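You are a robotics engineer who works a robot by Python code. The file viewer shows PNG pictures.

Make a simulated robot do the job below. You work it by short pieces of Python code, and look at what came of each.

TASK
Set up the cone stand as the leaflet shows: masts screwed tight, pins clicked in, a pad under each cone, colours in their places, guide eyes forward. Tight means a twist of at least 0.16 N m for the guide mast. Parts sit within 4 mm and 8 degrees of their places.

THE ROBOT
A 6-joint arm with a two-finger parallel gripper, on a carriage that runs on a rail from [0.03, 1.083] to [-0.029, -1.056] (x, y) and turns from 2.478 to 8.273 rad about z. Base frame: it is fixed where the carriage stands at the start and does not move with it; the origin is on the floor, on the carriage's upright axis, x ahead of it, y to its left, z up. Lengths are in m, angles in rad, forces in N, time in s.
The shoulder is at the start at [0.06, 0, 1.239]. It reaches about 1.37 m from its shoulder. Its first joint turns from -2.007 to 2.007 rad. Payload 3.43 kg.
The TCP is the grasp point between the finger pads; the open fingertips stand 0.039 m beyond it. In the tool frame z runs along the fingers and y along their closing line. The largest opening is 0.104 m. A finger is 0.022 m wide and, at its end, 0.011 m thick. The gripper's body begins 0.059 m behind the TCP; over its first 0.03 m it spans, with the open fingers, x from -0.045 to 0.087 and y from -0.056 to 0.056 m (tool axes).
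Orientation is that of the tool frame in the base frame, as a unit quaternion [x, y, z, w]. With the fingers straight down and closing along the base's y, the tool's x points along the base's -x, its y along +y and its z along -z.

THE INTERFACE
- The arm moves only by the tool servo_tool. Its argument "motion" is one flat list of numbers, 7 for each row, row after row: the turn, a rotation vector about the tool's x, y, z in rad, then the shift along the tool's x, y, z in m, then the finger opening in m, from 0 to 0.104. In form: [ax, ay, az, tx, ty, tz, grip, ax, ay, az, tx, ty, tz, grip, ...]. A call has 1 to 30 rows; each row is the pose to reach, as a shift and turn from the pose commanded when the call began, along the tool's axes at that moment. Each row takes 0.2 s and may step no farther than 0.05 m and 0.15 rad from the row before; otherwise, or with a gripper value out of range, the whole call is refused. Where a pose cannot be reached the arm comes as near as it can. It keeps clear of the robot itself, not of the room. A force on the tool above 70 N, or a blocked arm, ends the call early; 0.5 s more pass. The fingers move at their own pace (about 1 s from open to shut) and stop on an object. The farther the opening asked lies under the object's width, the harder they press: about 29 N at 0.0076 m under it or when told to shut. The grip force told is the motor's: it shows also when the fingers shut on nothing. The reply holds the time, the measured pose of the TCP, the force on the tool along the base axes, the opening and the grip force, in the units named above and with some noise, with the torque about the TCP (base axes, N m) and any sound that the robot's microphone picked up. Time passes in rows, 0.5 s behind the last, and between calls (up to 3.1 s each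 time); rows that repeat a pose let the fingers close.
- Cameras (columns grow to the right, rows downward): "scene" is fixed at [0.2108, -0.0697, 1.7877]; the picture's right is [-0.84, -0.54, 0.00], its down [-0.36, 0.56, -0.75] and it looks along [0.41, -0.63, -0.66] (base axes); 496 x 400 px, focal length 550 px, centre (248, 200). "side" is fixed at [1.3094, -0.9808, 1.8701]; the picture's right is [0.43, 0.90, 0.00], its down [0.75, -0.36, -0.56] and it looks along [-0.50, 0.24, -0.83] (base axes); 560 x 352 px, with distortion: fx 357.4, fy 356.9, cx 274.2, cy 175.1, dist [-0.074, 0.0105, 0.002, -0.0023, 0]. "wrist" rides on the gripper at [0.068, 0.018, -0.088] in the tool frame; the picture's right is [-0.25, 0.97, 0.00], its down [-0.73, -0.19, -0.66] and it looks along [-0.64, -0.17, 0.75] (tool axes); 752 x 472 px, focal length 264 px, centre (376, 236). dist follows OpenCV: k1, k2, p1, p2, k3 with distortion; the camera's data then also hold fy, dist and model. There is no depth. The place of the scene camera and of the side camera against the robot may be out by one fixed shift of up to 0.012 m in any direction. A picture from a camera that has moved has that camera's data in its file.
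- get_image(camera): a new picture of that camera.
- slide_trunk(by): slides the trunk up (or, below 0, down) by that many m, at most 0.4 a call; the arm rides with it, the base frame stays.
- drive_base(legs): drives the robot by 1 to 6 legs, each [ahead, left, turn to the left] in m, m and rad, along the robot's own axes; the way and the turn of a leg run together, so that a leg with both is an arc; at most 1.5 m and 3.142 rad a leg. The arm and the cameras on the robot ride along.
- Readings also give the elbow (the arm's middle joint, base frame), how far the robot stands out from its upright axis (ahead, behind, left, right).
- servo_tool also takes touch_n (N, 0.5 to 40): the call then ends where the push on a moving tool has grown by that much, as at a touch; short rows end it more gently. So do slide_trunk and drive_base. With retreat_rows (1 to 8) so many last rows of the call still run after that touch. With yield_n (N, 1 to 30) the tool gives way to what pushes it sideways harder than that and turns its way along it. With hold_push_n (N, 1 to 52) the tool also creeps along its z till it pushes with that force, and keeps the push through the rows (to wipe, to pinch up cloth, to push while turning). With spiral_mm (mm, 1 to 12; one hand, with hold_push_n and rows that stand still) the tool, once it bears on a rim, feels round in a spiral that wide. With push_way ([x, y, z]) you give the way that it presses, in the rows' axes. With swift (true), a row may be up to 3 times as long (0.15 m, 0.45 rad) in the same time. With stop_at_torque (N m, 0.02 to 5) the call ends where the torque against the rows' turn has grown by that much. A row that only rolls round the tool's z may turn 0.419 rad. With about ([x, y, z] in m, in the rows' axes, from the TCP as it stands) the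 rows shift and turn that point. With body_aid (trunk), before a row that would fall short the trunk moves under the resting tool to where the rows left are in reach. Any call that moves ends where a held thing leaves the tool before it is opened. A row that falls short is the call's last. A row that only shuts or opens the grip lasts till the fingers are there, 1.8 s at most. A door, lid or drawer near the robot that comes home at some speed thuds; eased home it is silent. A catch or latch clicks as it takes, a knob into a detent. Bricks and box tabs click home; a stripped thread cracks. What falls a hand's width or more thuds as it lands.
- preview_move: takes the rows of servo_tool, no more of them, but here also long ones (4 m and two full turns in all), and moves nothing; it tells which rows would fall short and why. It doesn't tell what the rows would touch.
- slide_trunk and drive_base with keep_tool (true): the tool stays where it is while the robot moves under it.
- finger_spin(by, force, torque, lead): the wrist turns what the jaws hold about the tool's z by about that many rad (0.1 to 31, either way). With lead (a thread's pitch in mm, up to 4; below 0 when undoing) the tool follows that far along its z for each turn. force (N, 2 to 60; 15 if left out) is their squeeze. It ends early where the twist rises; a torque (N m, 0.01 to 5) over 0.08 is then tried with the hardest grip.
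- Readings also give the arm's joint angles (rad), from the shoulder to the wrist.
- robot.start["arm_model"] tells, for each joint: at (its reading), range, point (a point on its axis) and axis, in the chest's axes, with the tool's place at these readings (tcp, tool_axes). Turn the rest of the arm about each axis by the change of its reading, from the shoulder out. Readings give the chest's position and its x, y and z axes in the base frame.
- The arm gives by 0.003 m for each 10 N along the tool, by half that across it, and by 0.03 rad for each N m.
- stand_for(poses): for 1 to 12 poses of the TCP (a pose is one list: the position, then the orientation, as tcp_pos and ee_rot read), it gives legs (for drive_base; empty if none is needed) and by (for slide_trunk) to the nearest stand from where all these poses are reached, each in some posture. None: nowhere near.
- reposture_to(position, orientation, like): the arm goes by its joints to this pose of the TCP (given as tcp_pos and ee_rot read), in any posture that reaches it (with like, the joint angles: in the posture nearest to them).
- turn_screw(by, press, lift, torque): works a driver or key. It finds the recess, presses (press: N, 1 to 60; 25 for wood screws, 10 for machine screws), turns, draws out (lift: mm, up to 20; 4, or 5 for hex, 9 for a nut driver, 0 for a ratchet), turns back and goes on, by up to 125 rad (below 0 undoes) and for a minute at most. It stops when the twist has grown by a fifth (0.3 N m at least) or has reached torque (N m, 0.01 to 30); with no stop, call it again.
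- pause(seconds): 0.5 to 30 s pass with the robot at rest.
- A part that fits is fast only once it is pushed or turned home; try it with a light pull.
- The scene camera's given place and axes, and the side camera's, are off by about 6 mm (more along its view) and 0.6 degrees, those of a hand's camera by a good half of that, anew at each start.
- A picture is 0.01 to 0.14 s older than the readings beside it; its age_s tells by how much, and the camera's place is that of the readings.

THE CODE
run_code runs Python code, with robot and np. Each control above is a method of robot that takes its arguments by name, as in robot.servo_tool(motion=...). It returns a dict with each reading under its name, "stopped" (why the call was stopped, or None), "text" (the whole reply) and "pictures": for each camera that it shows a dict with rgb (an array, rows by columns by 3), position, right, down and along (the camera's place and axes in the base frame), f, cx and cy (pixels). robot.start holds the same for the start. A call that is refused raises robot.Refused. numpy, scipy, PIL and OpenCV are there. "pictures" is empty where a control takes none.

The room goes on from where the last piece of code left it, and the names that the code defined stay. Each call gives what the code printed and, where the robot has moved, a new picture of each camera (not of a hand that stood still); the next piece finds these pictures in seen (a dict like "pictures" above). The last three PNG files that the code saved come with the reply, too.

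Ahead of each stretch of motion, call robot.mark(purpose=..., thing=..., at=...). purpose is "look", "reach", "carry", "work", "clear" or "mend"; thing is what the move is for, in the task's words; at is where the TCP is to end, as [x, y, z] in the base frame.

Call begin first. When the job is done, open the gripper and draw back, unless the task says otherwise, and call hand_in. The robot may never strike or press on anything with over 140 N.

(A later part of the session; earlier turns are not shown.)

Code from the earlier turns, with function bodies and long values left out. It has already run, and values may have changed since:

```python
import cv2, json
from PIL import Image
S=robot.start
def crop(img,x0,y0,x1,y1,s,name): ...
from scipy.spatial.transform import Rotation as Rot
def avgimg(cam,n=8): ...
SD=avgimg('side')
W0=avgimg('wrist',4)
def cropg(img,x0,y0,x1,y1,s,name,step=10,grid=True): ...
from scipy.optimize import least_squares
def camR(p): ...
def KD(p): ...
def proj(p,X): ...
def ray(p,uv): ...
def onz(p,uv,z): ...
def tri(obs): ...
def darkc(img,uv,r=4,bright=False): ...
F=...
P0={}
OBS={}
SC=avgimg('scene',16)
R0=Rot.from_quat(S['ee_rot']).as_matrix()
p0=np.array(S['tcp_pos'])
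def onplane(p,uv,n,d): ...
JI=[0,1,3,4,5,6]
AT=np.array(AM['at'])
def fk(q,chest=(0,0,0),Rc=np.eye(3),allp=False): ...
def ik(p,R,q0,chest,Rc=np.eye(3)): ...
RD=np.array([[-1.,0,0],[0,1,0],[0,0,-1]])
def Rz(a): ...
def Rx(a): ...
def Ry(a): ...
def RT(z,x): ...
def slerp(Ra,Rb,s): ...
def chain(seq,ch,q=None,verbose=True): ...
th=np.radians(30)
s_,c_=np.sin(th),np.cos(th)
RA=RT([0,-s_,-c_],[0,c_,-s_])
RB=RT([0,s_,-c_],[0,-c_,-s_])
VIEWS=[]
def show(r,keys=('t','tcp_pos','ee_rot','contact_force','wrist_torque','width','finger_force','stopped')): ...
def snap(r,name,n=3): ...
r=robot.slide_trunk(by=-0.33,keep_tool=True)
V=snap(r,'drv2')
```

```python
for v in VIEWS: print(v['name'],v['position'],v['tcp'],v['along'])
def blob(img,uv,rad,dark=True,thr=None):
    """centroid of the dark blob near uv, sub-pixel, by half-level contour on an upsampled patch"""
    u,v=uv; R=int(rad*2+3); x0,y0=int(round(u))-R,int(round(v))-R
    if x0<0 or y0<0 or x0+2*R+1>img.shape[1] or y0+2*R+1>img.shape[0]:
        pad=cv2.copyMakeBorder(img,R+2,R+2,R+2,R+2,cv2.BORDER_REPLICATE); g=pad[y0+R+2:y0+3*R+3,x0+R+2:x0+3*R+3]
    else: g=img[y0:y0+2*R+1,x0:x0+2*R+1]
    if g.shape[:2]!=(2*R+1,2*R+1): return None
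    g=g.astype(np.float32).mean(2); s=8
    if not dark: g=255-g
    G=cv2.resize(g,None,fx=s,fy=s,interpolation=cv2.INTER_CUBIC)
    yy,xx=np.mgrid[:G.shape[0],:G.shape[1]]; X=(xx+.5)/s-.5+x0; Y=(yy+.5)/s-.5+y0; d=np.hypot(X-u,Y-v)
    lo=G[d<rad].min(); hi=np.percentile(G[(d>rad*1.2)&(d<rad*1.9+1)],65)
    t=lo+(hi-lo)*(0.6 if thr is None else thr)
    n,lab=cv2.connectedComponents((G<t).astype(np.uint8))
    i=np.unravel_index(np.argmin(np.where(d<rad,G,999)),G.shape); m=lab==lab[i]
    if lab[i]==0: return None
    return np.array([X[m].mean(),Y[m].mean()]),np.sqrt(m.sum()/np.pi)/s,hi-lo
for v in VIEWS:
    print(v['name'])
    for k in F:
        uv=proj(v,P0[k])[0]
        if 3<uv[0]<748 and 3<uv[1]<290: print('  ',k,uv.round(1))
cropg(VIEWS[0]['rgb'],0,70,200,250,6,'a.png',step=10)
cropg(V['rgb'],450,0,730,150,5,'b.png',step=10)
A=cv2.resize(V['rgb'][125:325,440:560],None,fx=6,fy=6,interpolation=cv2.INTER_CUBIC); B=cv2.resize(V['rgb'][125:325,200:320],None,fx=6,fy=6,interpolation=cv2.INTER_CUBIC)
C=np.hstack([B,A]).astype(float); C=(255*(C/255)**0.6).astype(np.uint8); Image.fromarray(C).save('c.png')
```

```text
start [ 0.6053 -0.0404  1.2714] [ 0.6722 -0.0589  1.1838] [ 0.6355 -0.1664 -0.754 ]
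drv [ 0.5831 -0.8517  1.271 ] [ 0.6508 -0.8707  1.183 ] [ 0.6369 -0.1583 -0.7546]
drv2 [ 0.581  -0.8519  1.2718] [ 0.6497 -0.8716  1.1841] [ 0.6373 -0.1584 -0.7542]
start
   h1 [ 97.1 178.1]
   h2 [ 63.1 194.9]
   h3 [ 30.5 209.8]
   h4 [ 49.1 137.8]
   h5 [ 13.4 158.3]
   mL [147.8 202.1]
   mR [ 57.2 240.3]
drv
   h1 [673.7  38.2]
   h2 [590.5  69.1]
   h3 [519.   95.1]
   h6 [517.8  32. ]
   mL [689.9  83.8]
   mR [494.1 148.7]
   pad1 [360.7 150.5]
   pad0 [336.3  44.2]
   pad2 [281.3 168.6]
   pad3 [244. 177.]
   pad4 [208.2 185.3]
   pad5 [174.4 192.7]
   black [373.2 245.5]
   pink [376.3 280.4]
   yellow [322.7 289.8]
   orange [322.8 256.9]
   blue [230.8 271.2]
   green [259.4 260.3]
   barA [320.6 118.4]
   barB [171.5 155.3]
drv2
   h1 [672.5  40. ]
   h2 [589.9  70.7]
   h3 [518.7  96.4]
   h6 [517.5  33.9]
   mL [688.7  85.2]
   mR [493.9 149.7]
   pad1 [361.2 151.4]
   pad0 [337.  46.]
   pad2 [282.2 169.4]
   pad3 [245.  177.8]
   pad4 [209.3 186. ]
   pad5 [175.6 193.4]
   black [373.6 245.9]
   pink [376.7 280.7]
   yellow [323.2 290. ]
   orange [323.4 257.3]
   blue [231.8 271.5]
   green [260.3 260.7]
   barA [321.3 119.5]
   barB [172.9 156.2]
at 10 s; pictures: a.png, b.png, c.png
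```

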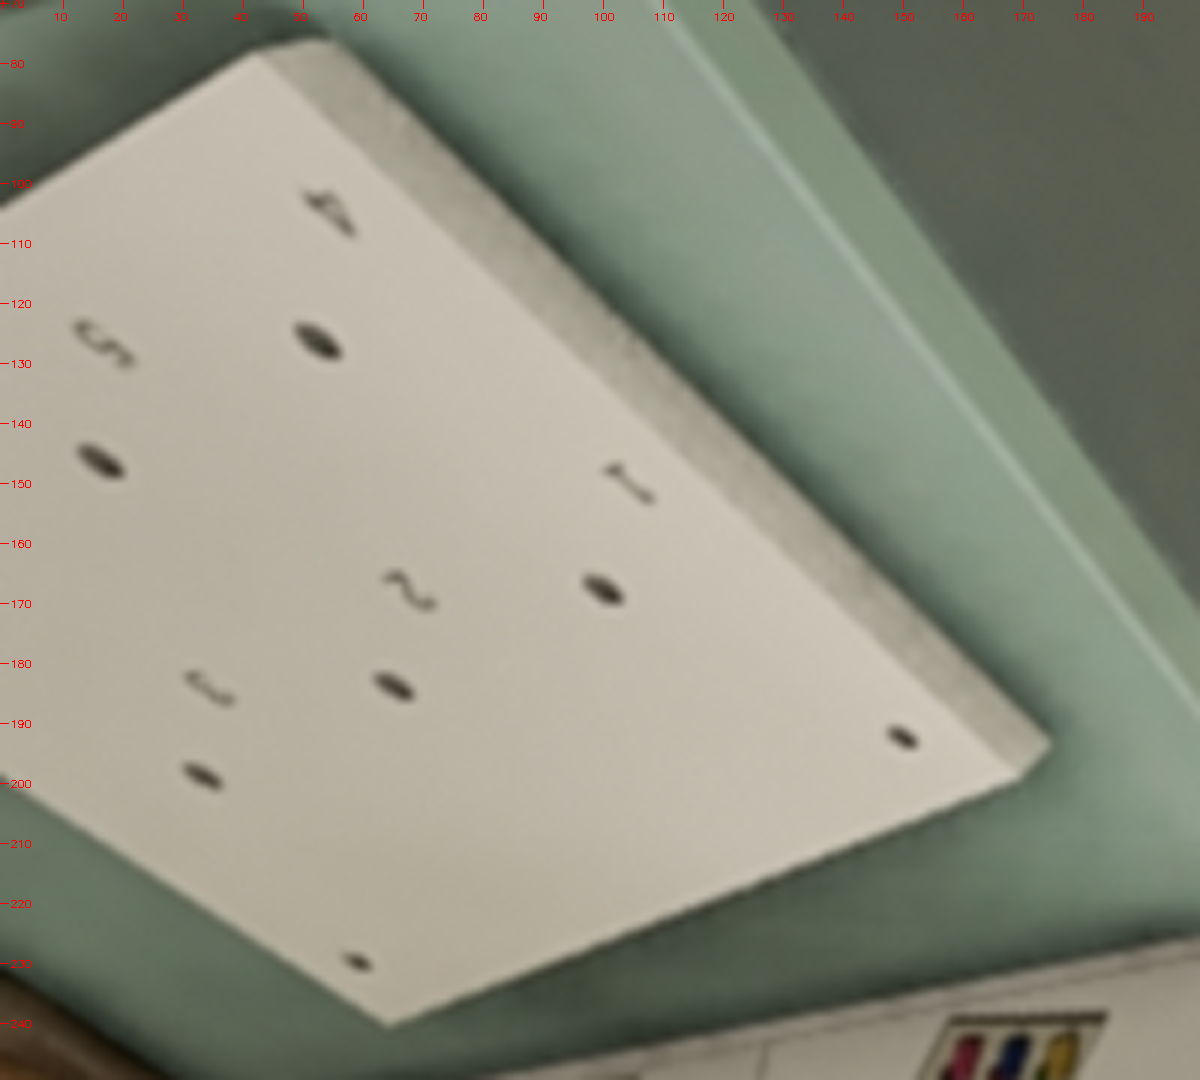

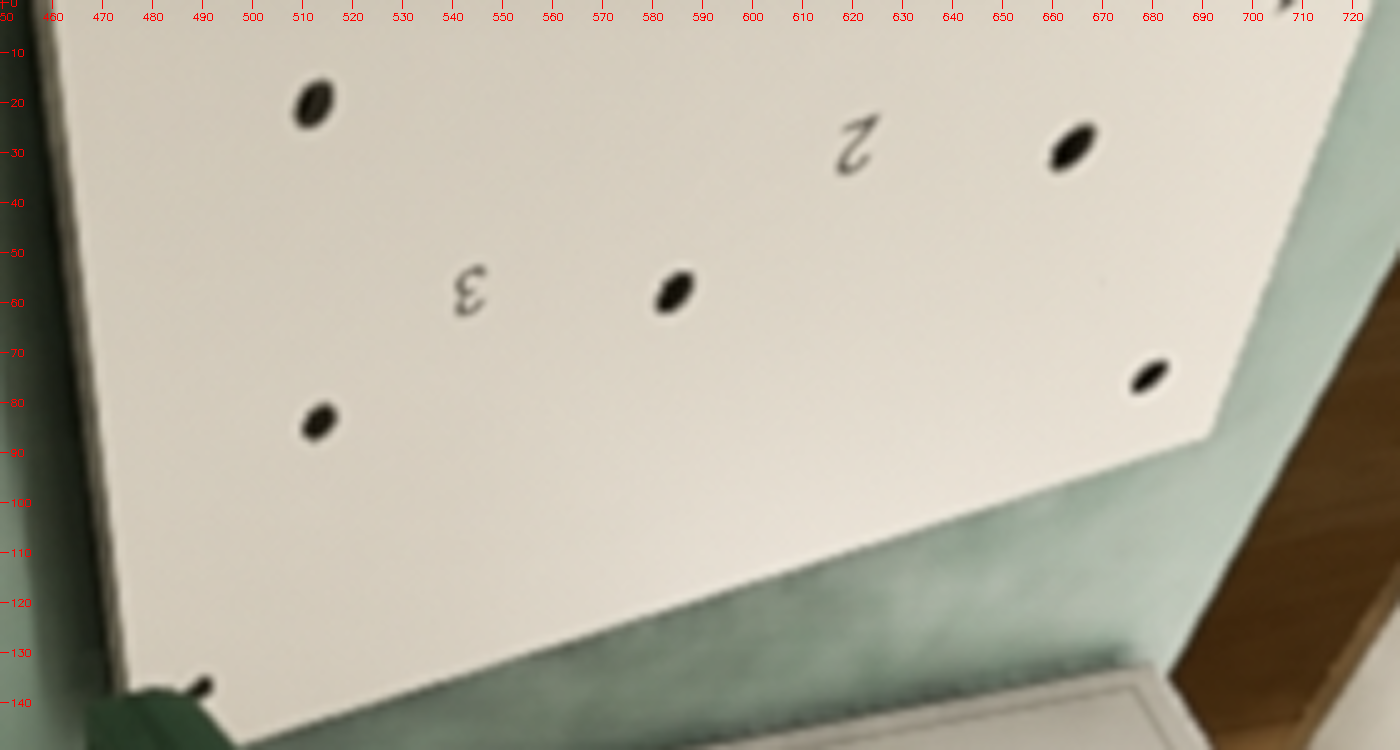

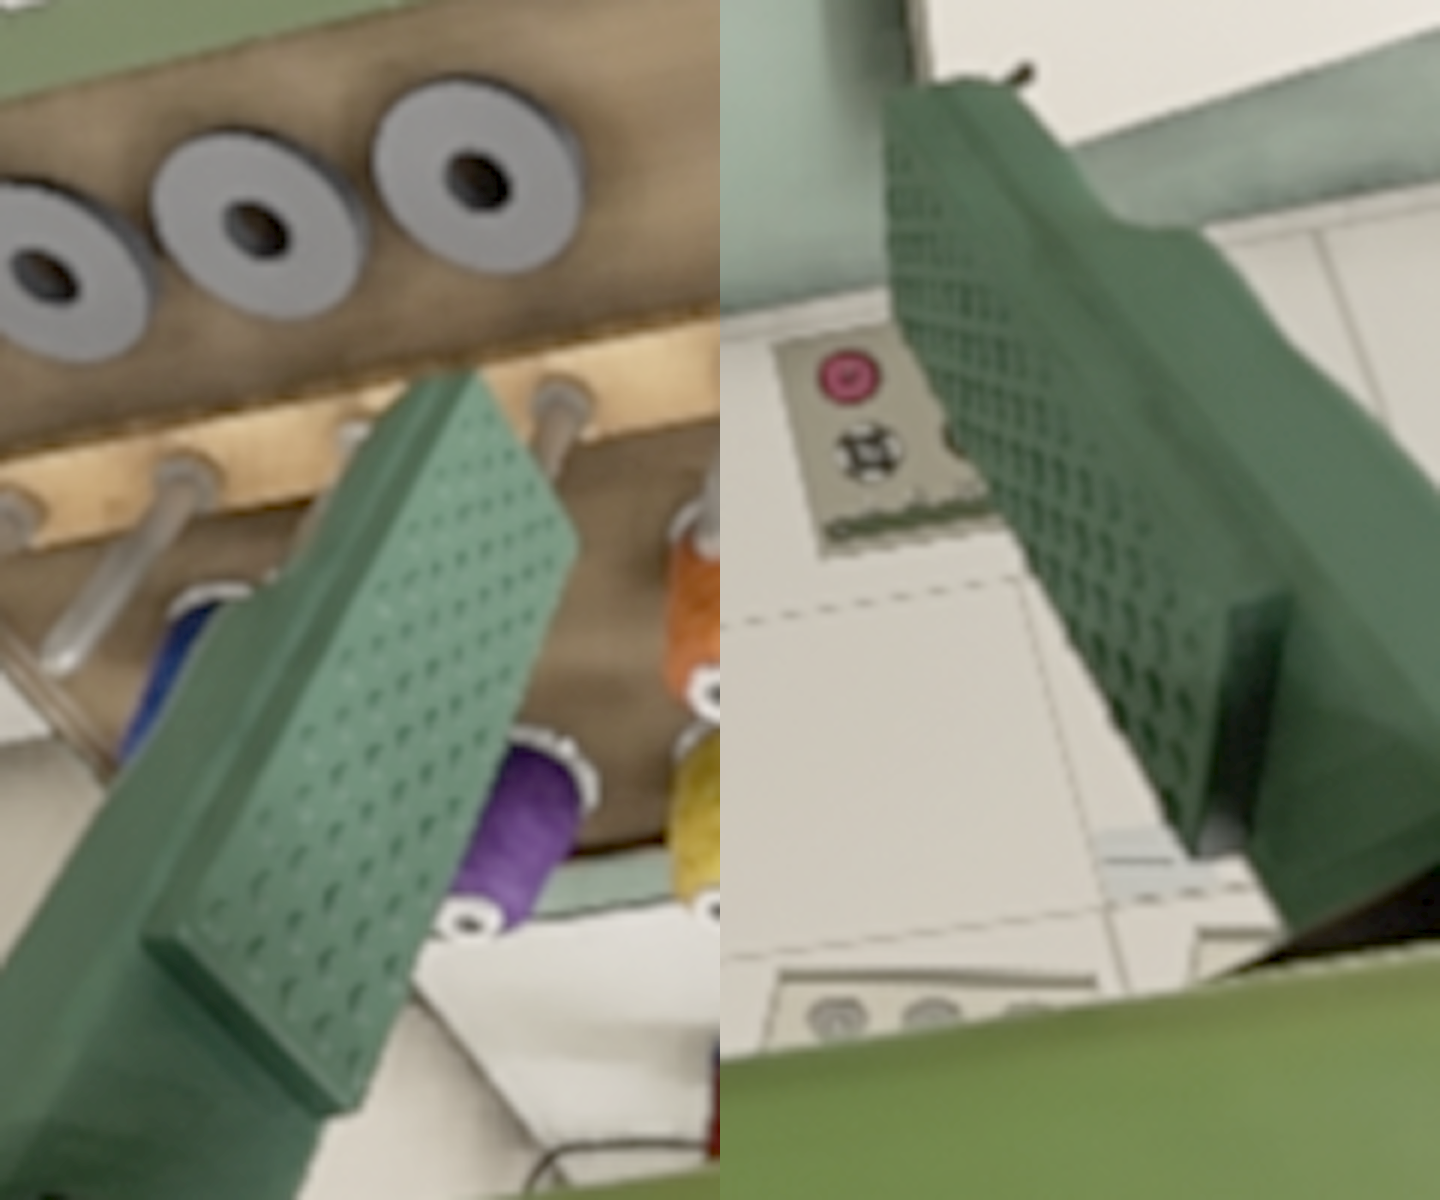

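```python
# nominal hand-eye
az=np.radians(14.68)
CN_t=np.array([0.07*np.cos(az),0.07*np.sin(az),-0.088])
_r=np.array([-np.sin(az),np.cos(az),0]); _a=np.array([-0.6569*np.cos(az),-0.6569*np.sin(az),0.754]); _a/=np.linalg.norm(_a)
CN_R=np.array([_r,np.cross(_a,_r),_a])  # rows: cam axes in tool frame
def ortho(M): u,s,vt=np.linalg.svd(M); return u@vt
def toolpose(v):
    R1=ortho(camR(v).T@CN_R); R=slerp(R1,v['R'],0.3); t1=v['position']-R@CN_t
    return (t1+v['tcp'])/2,R
for v in VIEWS: v['tp'],v['tR']=toolpose(v); v['obs']={}
def addobs(v,k,uv,rad,thr=None):
    b=blob(v['rgb'],uv,rad,thr=thr)
    if b is not None: v['obs'][k]=b[0]
    return b
for k,uv in {'h1':(100,168),'h2':(65.5,184),'h3':(33.5,199),'h4':(52.6,126.4),'h5':(16.5,146.4),'mL':(150,192.4),'mR':(59.5,230)}.items(): addobs(VIEWS[0],k,uv,4)
for v in VIEWS[1:3]:
    for k,(uv,rad) in {'h1':((664,29),5),'h2':((584.5,58),4.5),'h3':((513.6,84),4),'h6':((512.4,20.4),5),'mL':((679.6,75),4),'pad0':((334.3,29.6),9),'pad1':((357.6,137),6),'pad2':((279,154.5),6),'pad3':((242,162.5),6),'pad4':((207,170.5),6),'pad5':((173,178),5.5),'barA':((318.7,104.6),3.2),'barB':((171,140.3),3),'black':((370,231.5),2.6),'orange':((320,240),2.6),'pink':((372,266.3),2.2),'yellow':((320,276),2.2)}.items():
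        addobs(v,k,uv,rad)
SC['obs']={k:OBS[k][0] for k in OBS if k not in('blue','green','orange','purple','pink')}; SD['obs']={k:OBS[k][1] for k in OBS}
SC['obs'].update(blue=np.array([269.6,114.7]),green=np.array([261.4,128.5]),orange=np.array([232.7,146.4]),purple=np.array([234,115.5]),pink=np.array([189,149.6]))
for k,(a,b) in {'pin1':((236.5,165.3),(213.3,209)),'pin2':((250.6,151.8),(193,216.3)),'pin3':((263.7,140),(172.4,224)),'pin4':((276,128.6),(151.4,231.6)),'pin5':((288,118.4),(129.8,239.6)),'pin6':((299,108.5),(108,248))}.items():
    SC['obs'][k]=np.array(a); SD['obs'][k]=np.array(b)
VIEWS[2]['obs'].update(pin1=np.array([358.4,207.3]),pin2=np.array([318.5,214.3]),pin5=np.array([209.6,234.2]),pin6=np.array([176,239.6]))
FING=[((1,-1,1),(278.3,186.2),0.104),((-1,-1,1),(296.2,213.7),0.104),((1,-1,0),(229.5,281.7),0.104),((-1,-1,0),(258.7,309.2),0.104),((1,1,1),(466.7,140.3),0.104),((-1,1,1),(467.5,177),0.104),((1,1,0),(524.2,225),0.104),((-1,1,0),(518.2,267),0.104)]
def mkcam(base,pos,M,f=None):
    c={k:base[k] for k in('f','cx','cy','fy','dist') if k in base}; c['position']=pos; c['right'],c['down'],c['along']=M
    c['cx']=c['cx']-0.5*PPO; c['cy']=c['cy']-0.5*PPO
    if f: c['f']=f
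    if 'rgb' in base: c['rgb']=base['rgb']
    return c
PPO=1
def rv(v): return Rot.from_rotvec(v).as_matrix()
HE=np.zeros(6)
def wcam(tp,tR,he=None,base=None):
    he=HE if he is None else he
    return mkcam(base or {'f':263.6,'cx':376.,'cy':236.},tp+tR@(CN_t+he[:3]),(CN_R@rv(he[3:]).T)@tR.T)
PX=dict(P0); TOOLOBS=[]
GROUPS=[['h1','h2','h3','h4','h5','h6','mL','mR'],['pad%d'%i for i in range(6)],['black','pink','yellow','orange','purple','red','blue','green'],['pin%d'%i for i in range(1,7)],['barA','barB']]
def BA(verbose=True,views=None):
    global HE,SCc,SDc,FG
    views=[v for v in (views or VIEWS) if v.get('obs')]
    keys=sorted(set(k for v in views+[SC,SD] for k in v['obs'])); ki={k:i for i,k in enumerate(keys)}
    nv=len(views)
    x0=np.r_[HE,np.zeros(12),[0.011,-0.02,0.039,0.0],np.concatenate([v.get('d',np.zeros(6)) for v in views]),np.concatenate([PX[k] for k in keys])]
    def un(x): return x[:6],x[6:12],x[12:18],x[18:22],x[22:22+6*nv].reshape(-1,6),x[22+6*nv:].reshape(-1,3)
    def fc(B,d): return mkcam(B,B['position']+d[:3],ortho(camR(B))@rv(d[3:]).T)
    def f(x,rep=False):
        he,a,b,fg,dv,X=un(x); res=[he[:3]/0.004,he[3:]/0.012,a[:3]/0.008,a[3:]/0.01,b[:3]/0.008,b[3:]/0.01,(a[:3]-b[:3])/0.007,[(fg[0]-0.0108)/0.0004,(fg[2]-0.039)/0.0007,fg[3]/0.001],(dv[:,:3]/0.0006).ravel(),(dv[:,3:]/0.0015).ravel()]
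        for nm,B,d in(('sc',SC,a),('sd',SD,b)):
            ks=list(B['obs']); e=proj(fc(B,d),X[[ki[k] for k in ks]])-np.array([B['obs'][k] for k in ks]); res.append(e.ravel()/0.3)
            if rep: print(nm,'rms',np.sqrt((e**2).mean()).round(2),[(k,ee.round(1)) for k,ee in zip(ks,e) if np.abs(ee).max()>0.7])
        for v,d in zip(views,dv):
            ks=list(v['obs']); e=proj(wcam(v['tp']+d[:3],rv(d[3:])@v['tR'],he),X[[ki[k] for k in ks]])-np.array([v['obs'][k] for k in ks]); res.append(e.ravel()/0.35)
            if rep: print(v['name'],'n',len(ks),'rms',np.sqrt((e**2).mean()).round(2),(d*1000).round(1),[(k,ee.round(1)) for k,ee in zip(ks,e) if np.abs(ee).max()>0.9])
        c=wcam(np.zeros(3),np.eye(3),he)
        Xf=np.array([[s[0]*fg[0],s[1]*(w+fg[3])/2,fg[2] if s[2] else fg[1]] for s,uv,w in FING]); e=proj(c,Xf)-np.array([uv for s,uv,w in FING]); res.append(e.ravel()/1.0)
        if rep: print('fing',e.round(1).tolist())
        for g in GROUPS:
            z=np.array([X[ki[k],2] for k in g if k in ki]); res.append((z-z.mean())/0.0002)
        return np.concatenate([np.ravel(q) for q in res])
    s=least_squares(f,x0,loss='soft_l1',x_scale=0.001,max_nfev=40)
    he,a,b,FG,dv,X=un(s.x); HE=he.copy(); SCc=fc(SC,a); SDc=fc(SD,b)
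    for v,d in zip(views,dv): v['d']=d.copy()
    for k in keys: PX[k]=X[ki[k]].copy()
    cov=np.linalg.pinv(s.jac.T@s.jac); sd=np.sqrt(np.diag(cov))
    if verbose: f(s.x,True); print('he',he,'sd',sd[:6]);print('sc',a,'sd',b,'fg',FG,'cost',s.cost)
    return keys
ks=BA()
for k in ks: print(k,PX[k],PX[k]-P0[k])
```

```text
sc rms 0.15 []
sd rms 0.17 []
start n 7 rms 0.06 [ 0.  -0.  -0.1  0.1 -0.  -0.2] []
drv n 17 rms 0.05 [-0.3 -0.  -0.2 -0.1  0.6  0.1] []
drv2 n 21 rms 0.15 [ 0.3  0.1  0.4 -0.3 -0.6  0.3] []
fing [[0.7, -0.1], [-1.1, 0.6], [0.0, -2.1], [0.0, 0.5], [0.1, 0.1], [0.4, -1.0], [-0.0, -0.1], [-0.2, 1.0]]
he [ 0.0037  0.0024 -0.0041 -0.0014 -0.0022 -0.0025] sd [0.0008 0.0003 0.0016 0.0014 0.0034 0.0015]
sc [-0.0059  0.0021 -0.0052  0.0058  0.003  -0.0083] sd [-0.002  -0.0011 -0.0066 -0.0009  0.0061 -0.003 ] fg [ 0.0102 -0.0286  0.039  -0.0001] cost 23.434729747584328
barA [ 0.6625 -0.9534  0.8733] [-0.0148  0.0004 -0.0169]
barB [ 0.6556 -1.1931  0.8732] [-0.0167 -0.0023 -0.0185]
black [ 0.8596 -0.929   0.9336] [-0.0131 -0.0005 -0.017 ]
blue [ 0.853  -1.1981  0.9336] [-0.0162 -0.0053 -0.0201]
green [ 0.8374 -1.128   0.9336] [-0.0161 -0.0027 -0.0232]
h1 [ 0.6819 -0.5214  0.8794] [-0.0109  0.0035 -0.0128]
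h2 [ 0.6908 -0.6058  0.8794] [-0.0124  0.0037 -0.0126]
h3 [ 0.6996 -0.6903  0.8794] [-0.0121  0.0024 -0.0144]
h4 [ 0.6124 -0.5285  0.8794] [-0.0117  0.0041 -0.0123]
h5 [ 0.6214 -0.6132  0.8794] [-0.0126  0.0035 -0.0129]
h6 [ 0.6301 -0.6976  0.8793] [-0.013   0.0028 -0.0137]
mL [ 0.7409 -0.48    0.8794] [-0.0102  0.0031 -0.013 ]
mR [ 0.7663 -0.7189  0.8793] [-0.0122  0.002  -0.0144]
orange [ 0.8574 -1.0185  0.9336] [-0.0154 -0.0015 -0.0223]
pad0 [ 0.5888 -0.9033  0.8731] [-0.0153  0.0016 -0.0152]
pad1 [ 0.7206 -0.9126  0.8731] [-0.0143  0.0003 -0.0169]
pad2 [ 0.717  -1.0424  0.8731] [-0.0154 -0.0014 -0.0182]
pad3 [ 0.7152 -1.1074  0.8731] [-0.0161 -0.0018 -0.0183]
pad4 [ 0.7135 -1.1726  0.8731] [-0.0166 -0.0027 -0.0194]
pad5 [ 0.7115 -1.2372  0.8731] [-0.0169 -0.0041 -0.0198]
pin1 [ 0.7848 -0.9263  0.9648] [-0.0139  0.0008 -0.0151]
pin2 [ 0.7829 -0.9869  0.9649] [-0.0149 -0.0002 -0.0181]
pin3 [ 0.7817 -1.0474  0.9649] [-0.0151 -0.0018 -0.0185]
pin4 [ 0.7801 -1.1072  0.9649] [-0.0152 -0.0029 -0.02  ]
pin5 [ 0.7778 -1.1663  0.9649] [-0.0156 -0.0026 -0.0196]
pin6 [ 0.7761 -1.2262  0.9648] [-0.0166 -0.0034 -0.0196]
pink [ 0.9453 -0.9464  0.9336] [-0.0133 -0.0019 -0.0195]
purple [ 0.9342 -1.1407  0.9336] [-0.0148 -0.0043 -0.0235]
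red [ 0.9315 -1.2311  0.9336] [-0.0144 -0.0054 -0.0208]
yellow [ 0.9482 -1.0554  0.9336] [-0.013  -0.0027 -0.0192]
at 10 s; pictures: none, as the robot has not moved
```

```python
from scipy.ndimage import gaussian_filter1d
class St: pass
st=St(); v=VIEWS[-1]; st.p=v['tp']+v['d'][:3]; st.R=rv(v['d'][3:])@v['tR']; st.g=0.104; st.r=r
def plan(wps,vmax=0.045,wmax=0.13,acc=0.35,rnd=0.012,endv=0.12,startv=0.25):
    """wps: list of (p,R,grip); returns list of (p,R,g) rows on a rounded, eased path"""
    W=[(st.p,st.R,st.g)]
    for p,R,g in wps: W.append((np.array(p,float),W[-1][1] if R is None else R,W[-1][2] if g is None else g))
    P=[W[0][0]];Q=[Rot.from_matrix(W[0][1]).as_quat()];G=[W[0][2]]; ds=0.0005
    for a,b in zip(W[:-1],W[1:]):
        ang=Rot.from_matrix(b[1]@a[1].T).as_rotvec(); L=max(np.linalg.norm(b[0]-a[0]),np.linalg.norm(ang)*vmax/wmax,ds)
        s=np.linspace(0,1,int(np.ceil(L/ds))+1)[1:]
        P+=list(a[0]+np.outer(s,b[0]-a[0])); G+=list(a[2]+s*(b[2]-a[2]))
        for q in (Rot.from_rotvec(np.outer(s,ang))*Rot.from_matrix(a[1])).as_quat(): Q.append(q if q@Q[-1]>0 else -q)
    Z=np.c_[np.array(P),np.array(Q)]; G=np.array(G); n=len(Z)
    if len(W)>2 and rnd>0:
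        m=min(n-1,int(4*rnd/ds)); E=np.vstack([2*Z[0]-Z[m:0:-1],Z,2*Z[-1]-Z[-2:-m-2:-1] if m<n-1 else 2*Z[-1]-Z[-2::-1]])
        Z2=gaussian_filter1d(E,rnd/ds,axis=0,mode='nearest')[m:m+n]; Z2[0]=Z[0]; Z2[-1]=Z[-1]; Z=Z2
    Rs=Rot.from_quat(Z[:,3:])
    d=np.maximum(np.linalg.norm(np.diff(Z[:,:3],axis=0),axis=1)/vmax,(Rs[1:]*Rs[:-1].inv()).magnitude()/wmax)+1e-9
    s=np.r_[0,np.cumsum(d)]
    vel=np.minimum(1,np.minimum(np.sqrt(startv**2+2*acc*s),np.sqrt(endv**2+2*acc*0.7*(s[-1]-s))))
    t=np.r_[0,np.cumsum(d/(0.5*(vel[1:]+vel[:-1])))]; N=max(1,int(np.ceil(t[-1])))
    out=[]
    for tt in np.linspace(0,t[-1],N+1)[1:]:
        z=np.array([np.interp(tt,t,Z[:,i]) for i in range(7)]); out.append((z[:3],Rot.from_quat(z[3:]).as_matrix(),float(np.interp(tt,t,G))))
    return out
def rows(pl):
    m=[]
    for p,R,g in pl: m+=list(Rot.from_matrix(st.R.T@R).as_rotvec())+list(st.R.T@(p-st.p))+[min(0.104,max(0,g))]
    return [float(x) for x in m]
def meas(r):
    p=r['pictures'].get('wrist') if r.get('pictures') else None
    if p is None: p=robot.get_image(camera='wrist')['pictures']['wrist']
    v=dict(p); v['tcp']=np.array(r['tcp_pos']); v['R']=Rot.from_quat(r['ee_rot']).as_matrix()
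    return toolpose(v)
LOG=[]
def run(pl,quiet=False,**kw):
    while pl:
        ch,pl=(pl,[]) if len(pl)<=30 else (pl[:30],pl[30:])
        r=robot.servo_tool(motion=rows(ch),**kw); st.r=r; mp,mR=meas(r); st.mp,st.mR=mp,mR
        free=not(r['stopped'] or 'hold_push_n' in kw or 'yield_n' in kw)
        if free: st.p,st.R,st.g=ch[-1]
        else: st.p=mp; st.g=ch[-1][2] if not r['stopped'] else st.g
        dp=(mp-ch[-1][0])*1000; dr=Rot.from_matrix(mR@ch[-1][1].T).as_rotvec()*1000
        LOG.append((r['t'],dp,dr,free))
        print(f"t={r['t']} n={len(ch)} p={mp} err_mm={dp.round(1)} err_mrad={dr.round(1)} F={r['contact_force']} T={r['wrist_torque']} w={r['width']} ff={r['finger_force']} stop={r['stopped']}")
        base=('t:','tcp_pos','ee_rot','contact_force','wrist_torque','width','finger_force','joint angles','elbow','trunk travel','robot x','stands out','chest pos','chest axes')
        for l in r['text'].split('\n'):
            if not l.startswith(base): print('   >>',l)
        if r['stopped']: break
    return r
def go(*wps,hold=0,pk={},**kw):
    pl=plan(wps,**pk); pl+= [pl[-1]]*hold
    return run(pl,**kw)
def grip(g,n=1): return run([(st.p,st.R,g)]*n)
def look(name,n=3):
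    v=snap(st.r,name,n); v['tp'],v['tR']=toolpose(v); v['obs']={}; v['cmd']=(st.p.copy(),st.R.copy()); return v
def vcam(v):
    d=v.get('d',np.zeros(6)); return wcam(v['tp']+d[:3],rv(d[3:])@v['tR'],base=v)
def overlay(v,box,s,name,keys=None,extra=[],gamma=1.0):
    x0,y0,x1,y1=box; im=v['rgb'] if gamma==1 else (255*(v['rgb']/255.)**gamma).astype(np.uint8)
    cropg(im,x0,y0,x1,y1,s,name,step=10 if s>4 else 20); c=np.array(Image.open(name)); cam=vcam(v) if 'tp' in v else v
    pts=[(k,PX[k]) for k in (keys or [])]+[('',np.array(e)) for e in extra]
    for k,X in pts:
        u,w=proj(cam,X)[0]; U,W_=int(round((u-x0+.5)*s-.5)),int(round((w-y0+.5)*s-.5))
        if -50<U<3000 and -50<W_<3000:
            if k: cv2.drawMarker(c,(U,W_),(0,255,255),cv2.MARKER_CROSS,9,1); cv2.putText(c,k,(U+6,W_-6),0,0.4,(0,255,255),1)
            else: cv2.circle(c,(U,W_),1,(255,0,0),-1)
    Image.fromarray(c).save(name)
Z=np.array([0,0,1.])
tgt=np.r_[PX['pin1'][:2],1.03]
robot.mark(purpose='reach',thing='first pin',at=[float(x) for x in np.r_[tgt[:2],0.965]])
go((tgt+0.04*Z,RD,0.03),(tgt,RD,0.03))
V=look('pin1h')
overlay(V,(150,0,650,320),3,'a.png',keys=list(PX))
```

```text
t=12.0 n=8 p=[ 0.7836 -0.9271  1.0305] err_mm=[-1.2 -0.8  0.5] err_mrad=[ 1.2  1.  -2.2] F=[1.3, 0.4, -0.6] T=[0.04, 0.01, 0.03] w=0.03 ff=0.1 stop=None
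   >> joints allow a turn about the tool's z of: [3.142, -2.793]
at 12 s; pictures: scene, wrist, side, a.png
```

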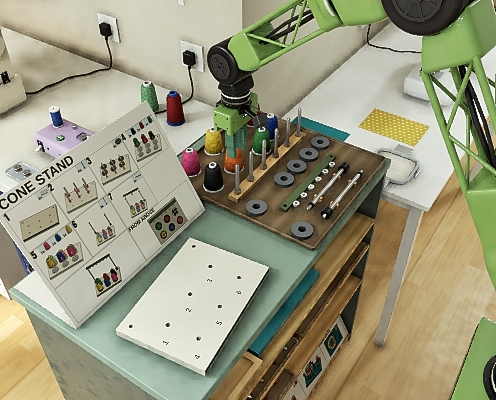

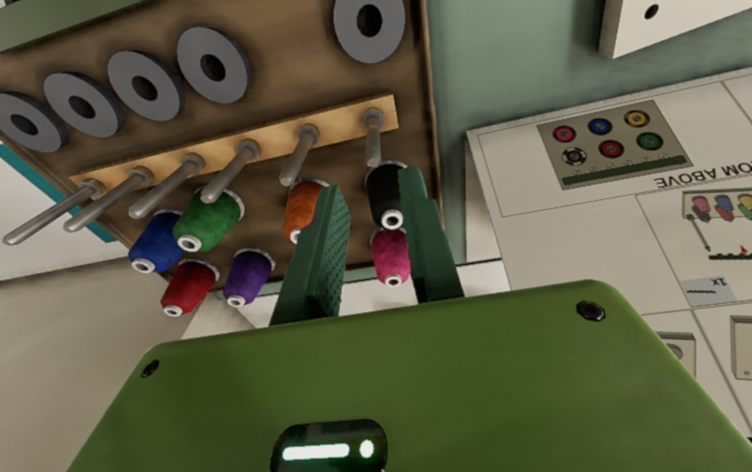

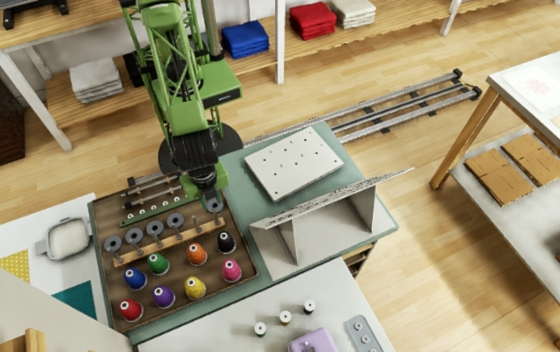

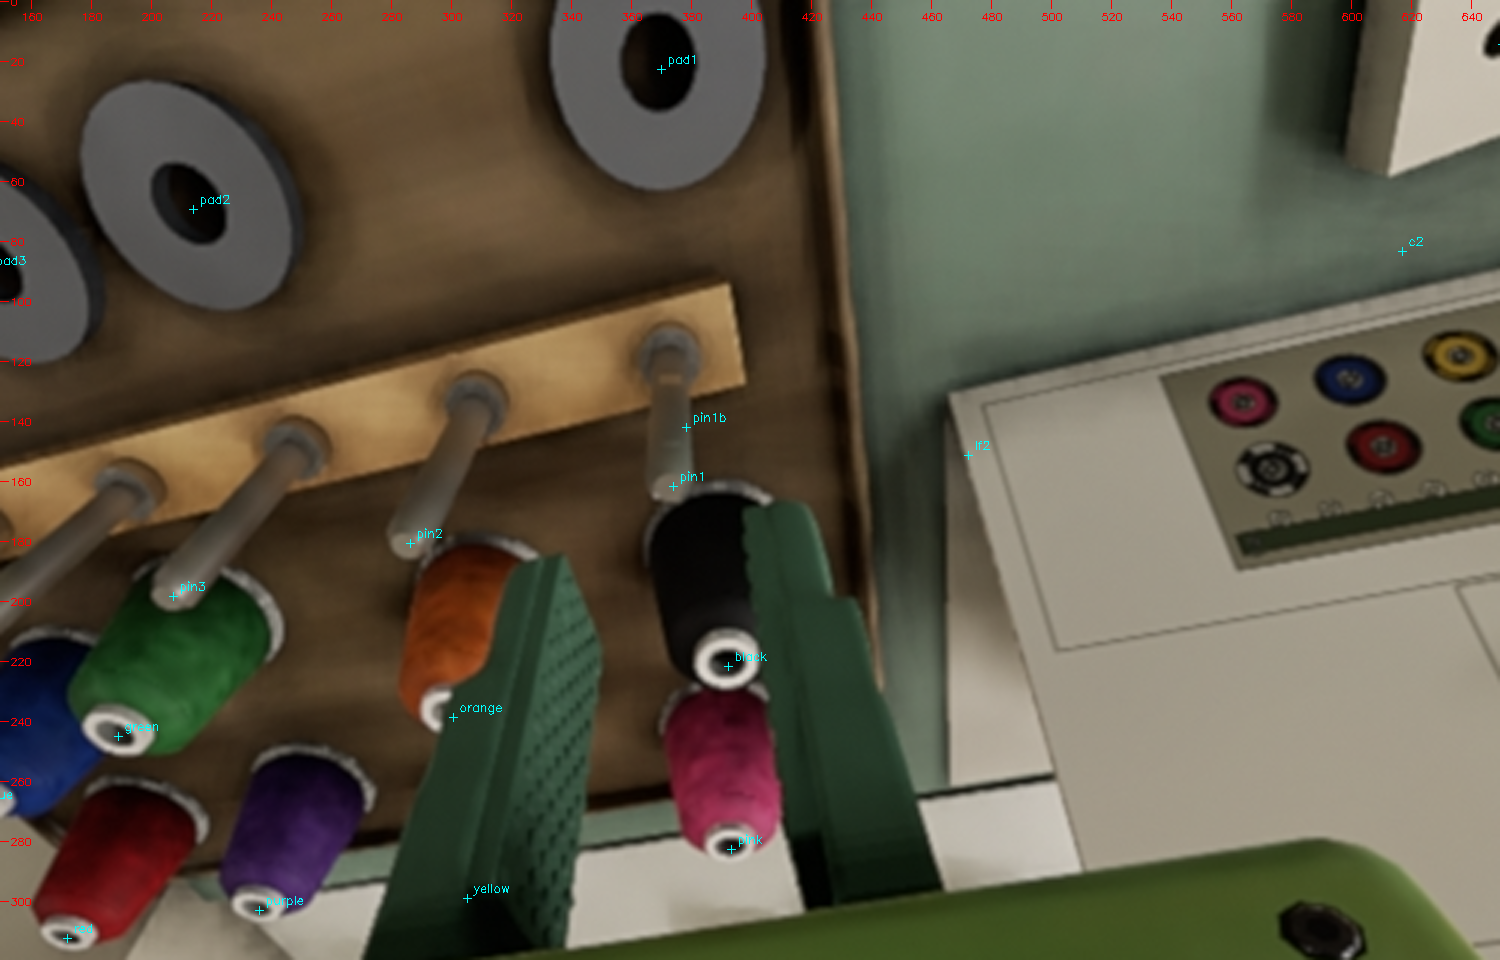

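```python
RAD={'h':0.004,'m':0.004,'pad':0.008,'bar':0.0035,'cone':0.0045}
def autoobs(v,keys,maxd=5,thr=None):
    cam=vcam(v)
    for k in keys:
        X=PX[k]; rr=0.008 if k.startswith('pad') else 0.0035 if k.startswith('bar') else 0.0042
        c=(X-cam['position'])@cam['along']
        if c<0.03: continue
        uv=proj(cam,X)[0]; ring=proj(cam,X+rr*np.array([[np.cos(a),np.sin(a),0] for a in np.linspace(0,6.283,24,endpoint=False)]))
        if ring[:,0].min()<2 or ring[:,0].max()>749 or ring[:,1].min()<2 or ring[:,1].max()>340: continue
        rad=np.linalg.norm(ring-uv,axis=1).max(); area=np.sqrt(cv2.contourArea(ring.astype(np.float32))/np.pi)
        b=blob(v['rgb'],uv,rad,thr=thr)
        if b is None: continue
        off=ring.mean(0)-uv
        ok=np.linalg.norm(b[0]-off-uv)<maxd and 0.7<b[1]/area<1.35 and b[2]>25
        print('  ',k,(b[0]-off-uv).round(1),round(b[1]/area,2),round(float(b[2])),ok)
        if ok: v['obs'][k]=b[0]-off
autoobs(V,['pad1','pad2','pad3','pad4','pad5','mR'],thr=0.7)
for k,uv in {'black':(391.5,219.5),'green':(188.7,242.5),'pink':(392.7,280.7),'purple':(235.5,301),'red':(172,310.3),'blue':(144,265.5)}.items(): print(k,addobs(V,k,uv,4,thr=0.5))
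overlay(V,(270,90,430,230),8,'a.png',gamma=0.7)
overlay(V,(0,130,270,260),5,'b.png',gamma=0.7)
```

```text
pad1 [-0.9 -2.1] 1.21 99 True
   pad2 [-1.5 -1.7] 1.21 89 True
   pad3 [-1.8 -1.6] 1.21 88 True
   pad4 [-1.9 -1.6] 1.21 86 True
   pad5 [-2.2 -1.1] 1.21 81 True
   mR [ 0.6 -2.9] 1.01 189 True
black (array([392.0303, 220.4746]), np.float64(5.049713461029706), np.float32(201.11327))
green (array([188.855 , 244.5095]), np.float64(4.03220437914938), np.float32(142.37914))
pink (array([393.1244, 281.671 ]), np.float64(3.3258485450914215), np.float32(173.14809))
purple (array([235.6572, 302.3323]), np.float64(2.584479448145793), np.float32(124.95059))
red (array([172.0167, 311.9999]), np.float64(2.3411318529137026), np.float32(128.37756))
blue (array([142.1735, 267.0528]), np.float64(3.436899901452122), np.float32(135.50842))
at 12 s; pictures: a.png, b.png
```

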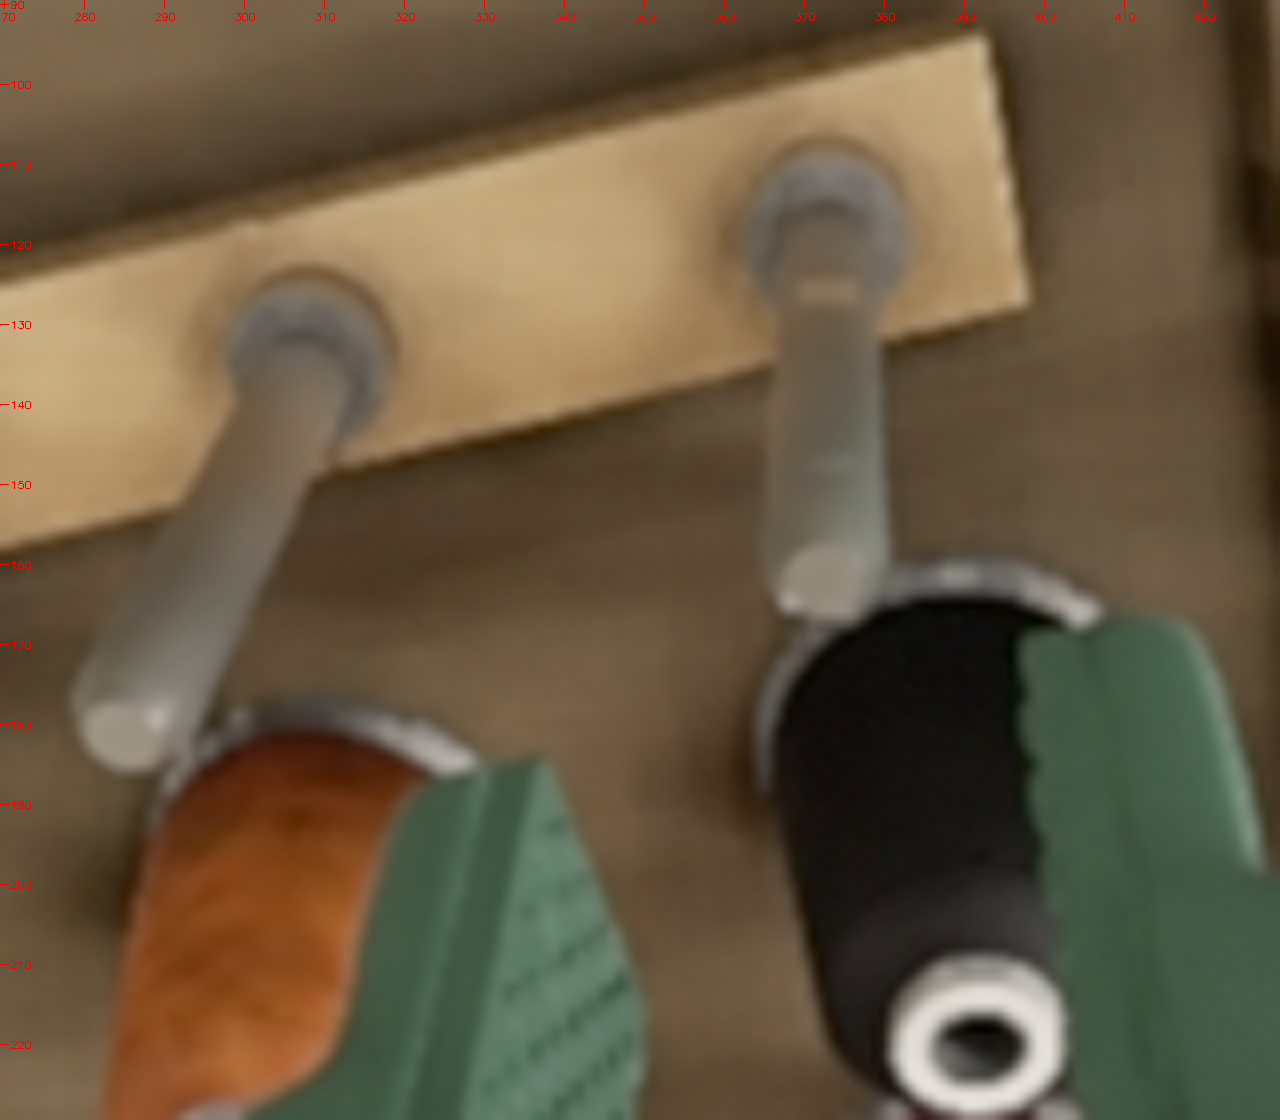

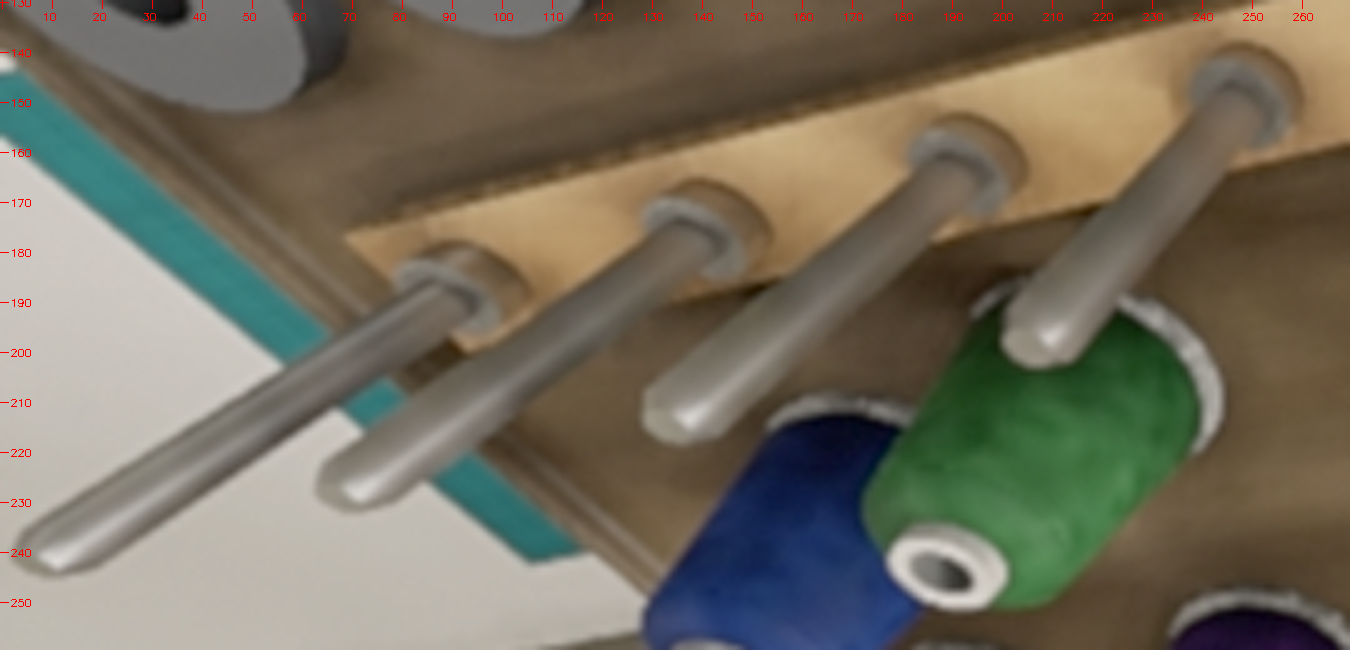

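```python
for B,cam in((SC,SCc),(SD,SDc),(VIEWS[2],vcam(VIEWS[2]))):
    for i in range(1,7):
        k='pin%d'%i
        if k in B['obs']: B['obs'][k]=B['obs'][k]+proj(cam,PX[k]+0.002*Z)[0]-proj(cam,PX[k])[0]
for i,uv in enumerate([(372.2,162.3),(285,181.3),(205.8,198.3),(133.6,213.7),(68.5,227.3),(8.5,240.3)]): V['obs']['pin%d'%(i+1)]=np.array(uv)
FING+=[((1,-1,1),(337.6,184.5),0.03),((-1,-1,1),(350.3,216),0.03),((1,1,1),(397.3,168.5),0.03)]
ks=BA()
for k in ks: print(k,PX[k])
cam=vcam(V); print('tool now',V['tp']+V['d'][:3],'cmd',st.p)
col=[(372.6,119.7),(307,134.7),(246.5,148.6),(190.8,162.5),(138.3,176.5),(89.5,188.5)]
for i,uv in enumerate(col):
    X=PX['pin%d'%(i+1)]; d=ray(cam,uv); s=((X-cam['position'])[:2]@d[:2])/(d[:2]@d[:2]); print(i+1,cam['position']+s*d,onz(cam,uv,0.887))
print('dia',np.linalg.norm(onz(cam,(365.2,155),0.955)-onz(cam,(380.5,155),0.955)),np.linalg.norm(onz(cam,(362.7,119.7),0.887)-onz(cam,(382.7,119.7),0.887)))
print('pad dia',np.linalg.norm(onz(cam,(333,22),0.872)-onz(cam,(404.5,18),0.872)),np.linalg.norm(onz(cam,(356.5,20),0.872)-onz(cam,(381.5,19),0.872)))
```

```text
sc rms 0.21 [('pin4', array([0.3, 0.7]))]
sd rms 0.18 [('pin6', array([ 0.8, -0. ]))]
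start n 7 rms 0.08 [ 0.1 -0.1 -0.  -0.1 -0.1 -0.1] []
drv n 17 rms 0.05 [-0.7 -0.  -0.3 -0.3  1.1  0.2] []
drv2 n 21 rms 0.12 [ 0.1 -0.   0.3 -0.2  0.2  0.5] []
pin1h n 18 rms 0.1 [ 0.4  0.1  0.1  0.  -1.5 -0.2] []
fing [[0.1, 1.4], [-1.7, 1.8], [0.1, -1.7], [-0.1, 0.5], [0.6, 1.3], [0.9, -0.1], [-0.3, 0.2], [-0.3, 0.8], [1.2, -11.6], [0.2, -12.9], [-0.8, -9.7]]
he [ 0.0055  0.0031 -0.0062 -0.0016 -0.002  -0.0015] sd [0.0009 0.0003 0.002  0.0012 0.0026 0.0014]
sc [-0.0065  0.0028 -0.0032  0.0056  0.0042 -0.009 ] sd [-0.0008 -0.0018 -0.0078 -0.0004  0.0104 -0.0042] fg [ 0.0104 -0.0291  0.039   0.0027] cost 68.34737702528115
barA [ 0.6599 -0.9527  0.8755]
barB [ 0.6528 -1.1923  0.8755]
black [ 0.8572 -0.9285  0.9355]
blue [ 0.8502 -1.1978  0.9355]
green [ 0.8352 -1.1274  0.9354]
h1 [ 0.6797 -0.521   0.8815]
h2 [ 0.6885 -0.6054  0.8815]
h3 [ 0.6972 -0.6898  0.8815]
h4 [ 0.6101 -0.528   0.8815]
h5 [ 0.6191 -0.6126  0.8815]
h6 [ 0.6278 -0.697   0.8815]
mL [ 0.7386 -0.4796  0.8815]
mR [ 0.7635 -0.7183  0.8815]
orange [ 0.8549 -1.0181  0.9354]
pad0 [ 0.5863 -0.9026  0.8756]
pad1 [ 0.7179 -0.912   0.8756]
pad2 [ 0.7142 -1.0417  0.8756]
pad3 [ 0.7123 -1.1066  0.8756]
pad4 [ 0.7105 -1.1716  0.8756]
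pad5 [ 0.7086 -1.2364  0.8756]
pin1 [ 0.7831 -0.9266  0.9679]
pin2 [ 0.7812 -0.9867  0.9679]
pin3 [ 0.7793 -1.0468  0.9679]
pin4 [ 0.7772 -1.1067  0.9679]
pin5 [ 0.7751 -1.1658  0.9679]
pin6 [ 0.7733 -1.2256  0.9678]
pink [ 0.9429 -0.946   0.9354]
purple [ 0.9318 -1.1402  0.9355]
red [ 0.9291 -1.2305  0.9355]
yellow [ 0.9457 -1.055   0.9354]
tool now [ 0.784  -0.927   1.0306] cmd [ 0.7848 -0.9263  1.03  ]
1 [ 0.783  -0.9269  0.8853] [ 0.7825 -0.9267  0.887 ]
2 [ 0.7803 -0.9874  0.8858] [ 0.78  -0.987  0.887]
3 [ 0.7778 -1.0474  0.8857] [ 0.7775 -1.0467  0.887 ]
4 [ 0.7763 -1.107   0.8861] [ 0.776  -1.1062  0.887 ]
5 [ 0.775  -1.1659  0.8882] [ 0.7753 -1.1672  0.887 ]
6 [ 0.7734 -1.2255  0.8882] [ 0.7737 -1.2271  0.887 ]
dia 0.01033010906185891 0.01731231635110847
pad dia 0.05319483892942867 0.01856878221002892
at 12 s; pictures: none, as the robot has not moved
```

```python
F30=FING[8:]; FING=FING[:8]
ks=BA()
c=wcam(np.zeros(3),np.eye(3))
for s,uv,w in FING+F30: print(s,w,onplane(c,uv,[1,0,0],s[0]*FG[0]))
for k in ks: print(k,PX[k])
print('tool now',V['tp']+V['d'][:3],'cmd',st.p)
SC2=avgimg('scene',6)
cropg(SC2['rgb'],200,85,280,185,10,'a.png')
overlay(V,(250,150,490,330),6,'b.png',gamma=0.7)
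```

```text
sc rms 0.21 [('pin4', array([0.3, 0.7]))]
sd rms 0.18 [('pin6', array([ 0.8, -0. ]))]
start n 7 rms 0.08 [ 0.  -0.1 -0.   0.1 -0.  -0.2] []
drv n 17 rms 0.05 [-0.6 -0.  -0.3 -0.2  1.2  0.1] []
drv2 n 21 rms 0.12 [ 0.1 -0.   0.3 -0.1  0.2  0.4] []
pin1h n 18 rms 0.1 [ 0.4  0.1  0.1  0.1 -1.5 -0.2] []
fing [[0.7, -0.0], [-1.1, 0.6], [0.0, -2.0], [0.0, 0.6], [0.0, 0.0], [0.4, -1.1], [-0.0, -0.1], [-0.2, 0.9]]
he [ 0.0037  0.0025 -0.0042 -0.0014 -0.0023 -0.0017] sd [0.0007 0.0003 0.0016 0.0012 0.0026 0.0014]
sc [-0.005   0.0021 -0.0051  0.0057  0.004  -0.0088] sd [ 0.0006 -0.0021 -0.0094 -0.0005  0.0098 -0.004 ] fg [ 0.0102 -0.0287  0.039  -0.    ] cost 31.675243333652254
(1, -1, 1) 0.104 [ 0.0102 -0.0525  0.0392]
(-1, -1, 1) 0.104 [-0.0102 -0.0514  0.0394]
(1, -1, 0) 0.104 [ 0.0102 -0.0515 -0.0297]
(-1, -1, 0) 0.104 [-0.0102 -0.0521 -0.0284]
(1, 1, 1) 0.104 [0.0102 0.052  0.0391]
(-1, 1, 1) 0.104 [-0.0102  0.0515  0.038 ]
(1, 1, 0) 0.104 [ 0.0102  0.052  -0.0287]
(-1, 1, 0) 0.104 [-0.0102  0.0522 -0.0283]
(1, -1, 1) 0.03 [ 0.0102 -0.0152  0.0249]
(-1, -1, 1) 0.03 [-0.0102 -0.0152  0.0249]
(1, 1, 1) 0.03 [0.0102 0.0156 0.0268]
barA [ 0.6619 -0.9533  0.8735]
barB [ 0.6548 -1.1929  0.8735]
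black [ 0.8591 -0.9291  0.9335]
blue [ 0.8522 -1.1984  0.9335]
green [ 0.8371 -1.1279  0.9335]
h1 [ 0.6816 -0.5216  0.8795]
h2 [ 0.6904 -0.606   0.8795]
h3 [ 0.6991 -0.6904  0.8795]
h4 [ 0.612  -0.5286  0.8795]
h5 [ 0.621  -0.6132  0.8795]
h6 [ 0.6297 -0.6976  0.8795]
mL [ 0.7405 -0.4801  0.8795]
mR [ 0.7655 -0.7189  0.8795]
orange [ 0.8568 -1.0186  0.9335]
pad0 [ 0.5883 -0.9032  0.8735]
pad1 [ 0.7199 -0.9126  0.8736]
pad2 [ 0.7162 -1.0423  0.8736]
pad3 [ 0.7143 -1.1072  0.8735]
pad4 [ 0.7125 -1.1722  0.8736]
pad5 [ 0.7106 -1.237   0.8736]
pin1 [ 0.785  -0.9272  0.9659]
pin2 [ 0.7831 -0.9873  0.966 ]
pin3 [ 0.7812 -1.0473  0.966 ]
pin4 [ 0.7792 -1.1072  0.966 ]
pin5 [ 0.7771 -1.1664  0.9659]
pin6 [ 0.7752 -1.2261  0.9658]
pink [ 0.9448 -0.9466  0.9335]
purple [ 0.9337 -1.1408  0.9335]
red [ 0.9311 -1.2311  0.9335]
yellow [ 0.9476 -1.0556  0.9335]
tool now [ 0.784  -0.927   1.0306] cmd [ 0.7848 -0.9263  1.03  ]
at 12 s; pictures: a.png, b.png
```

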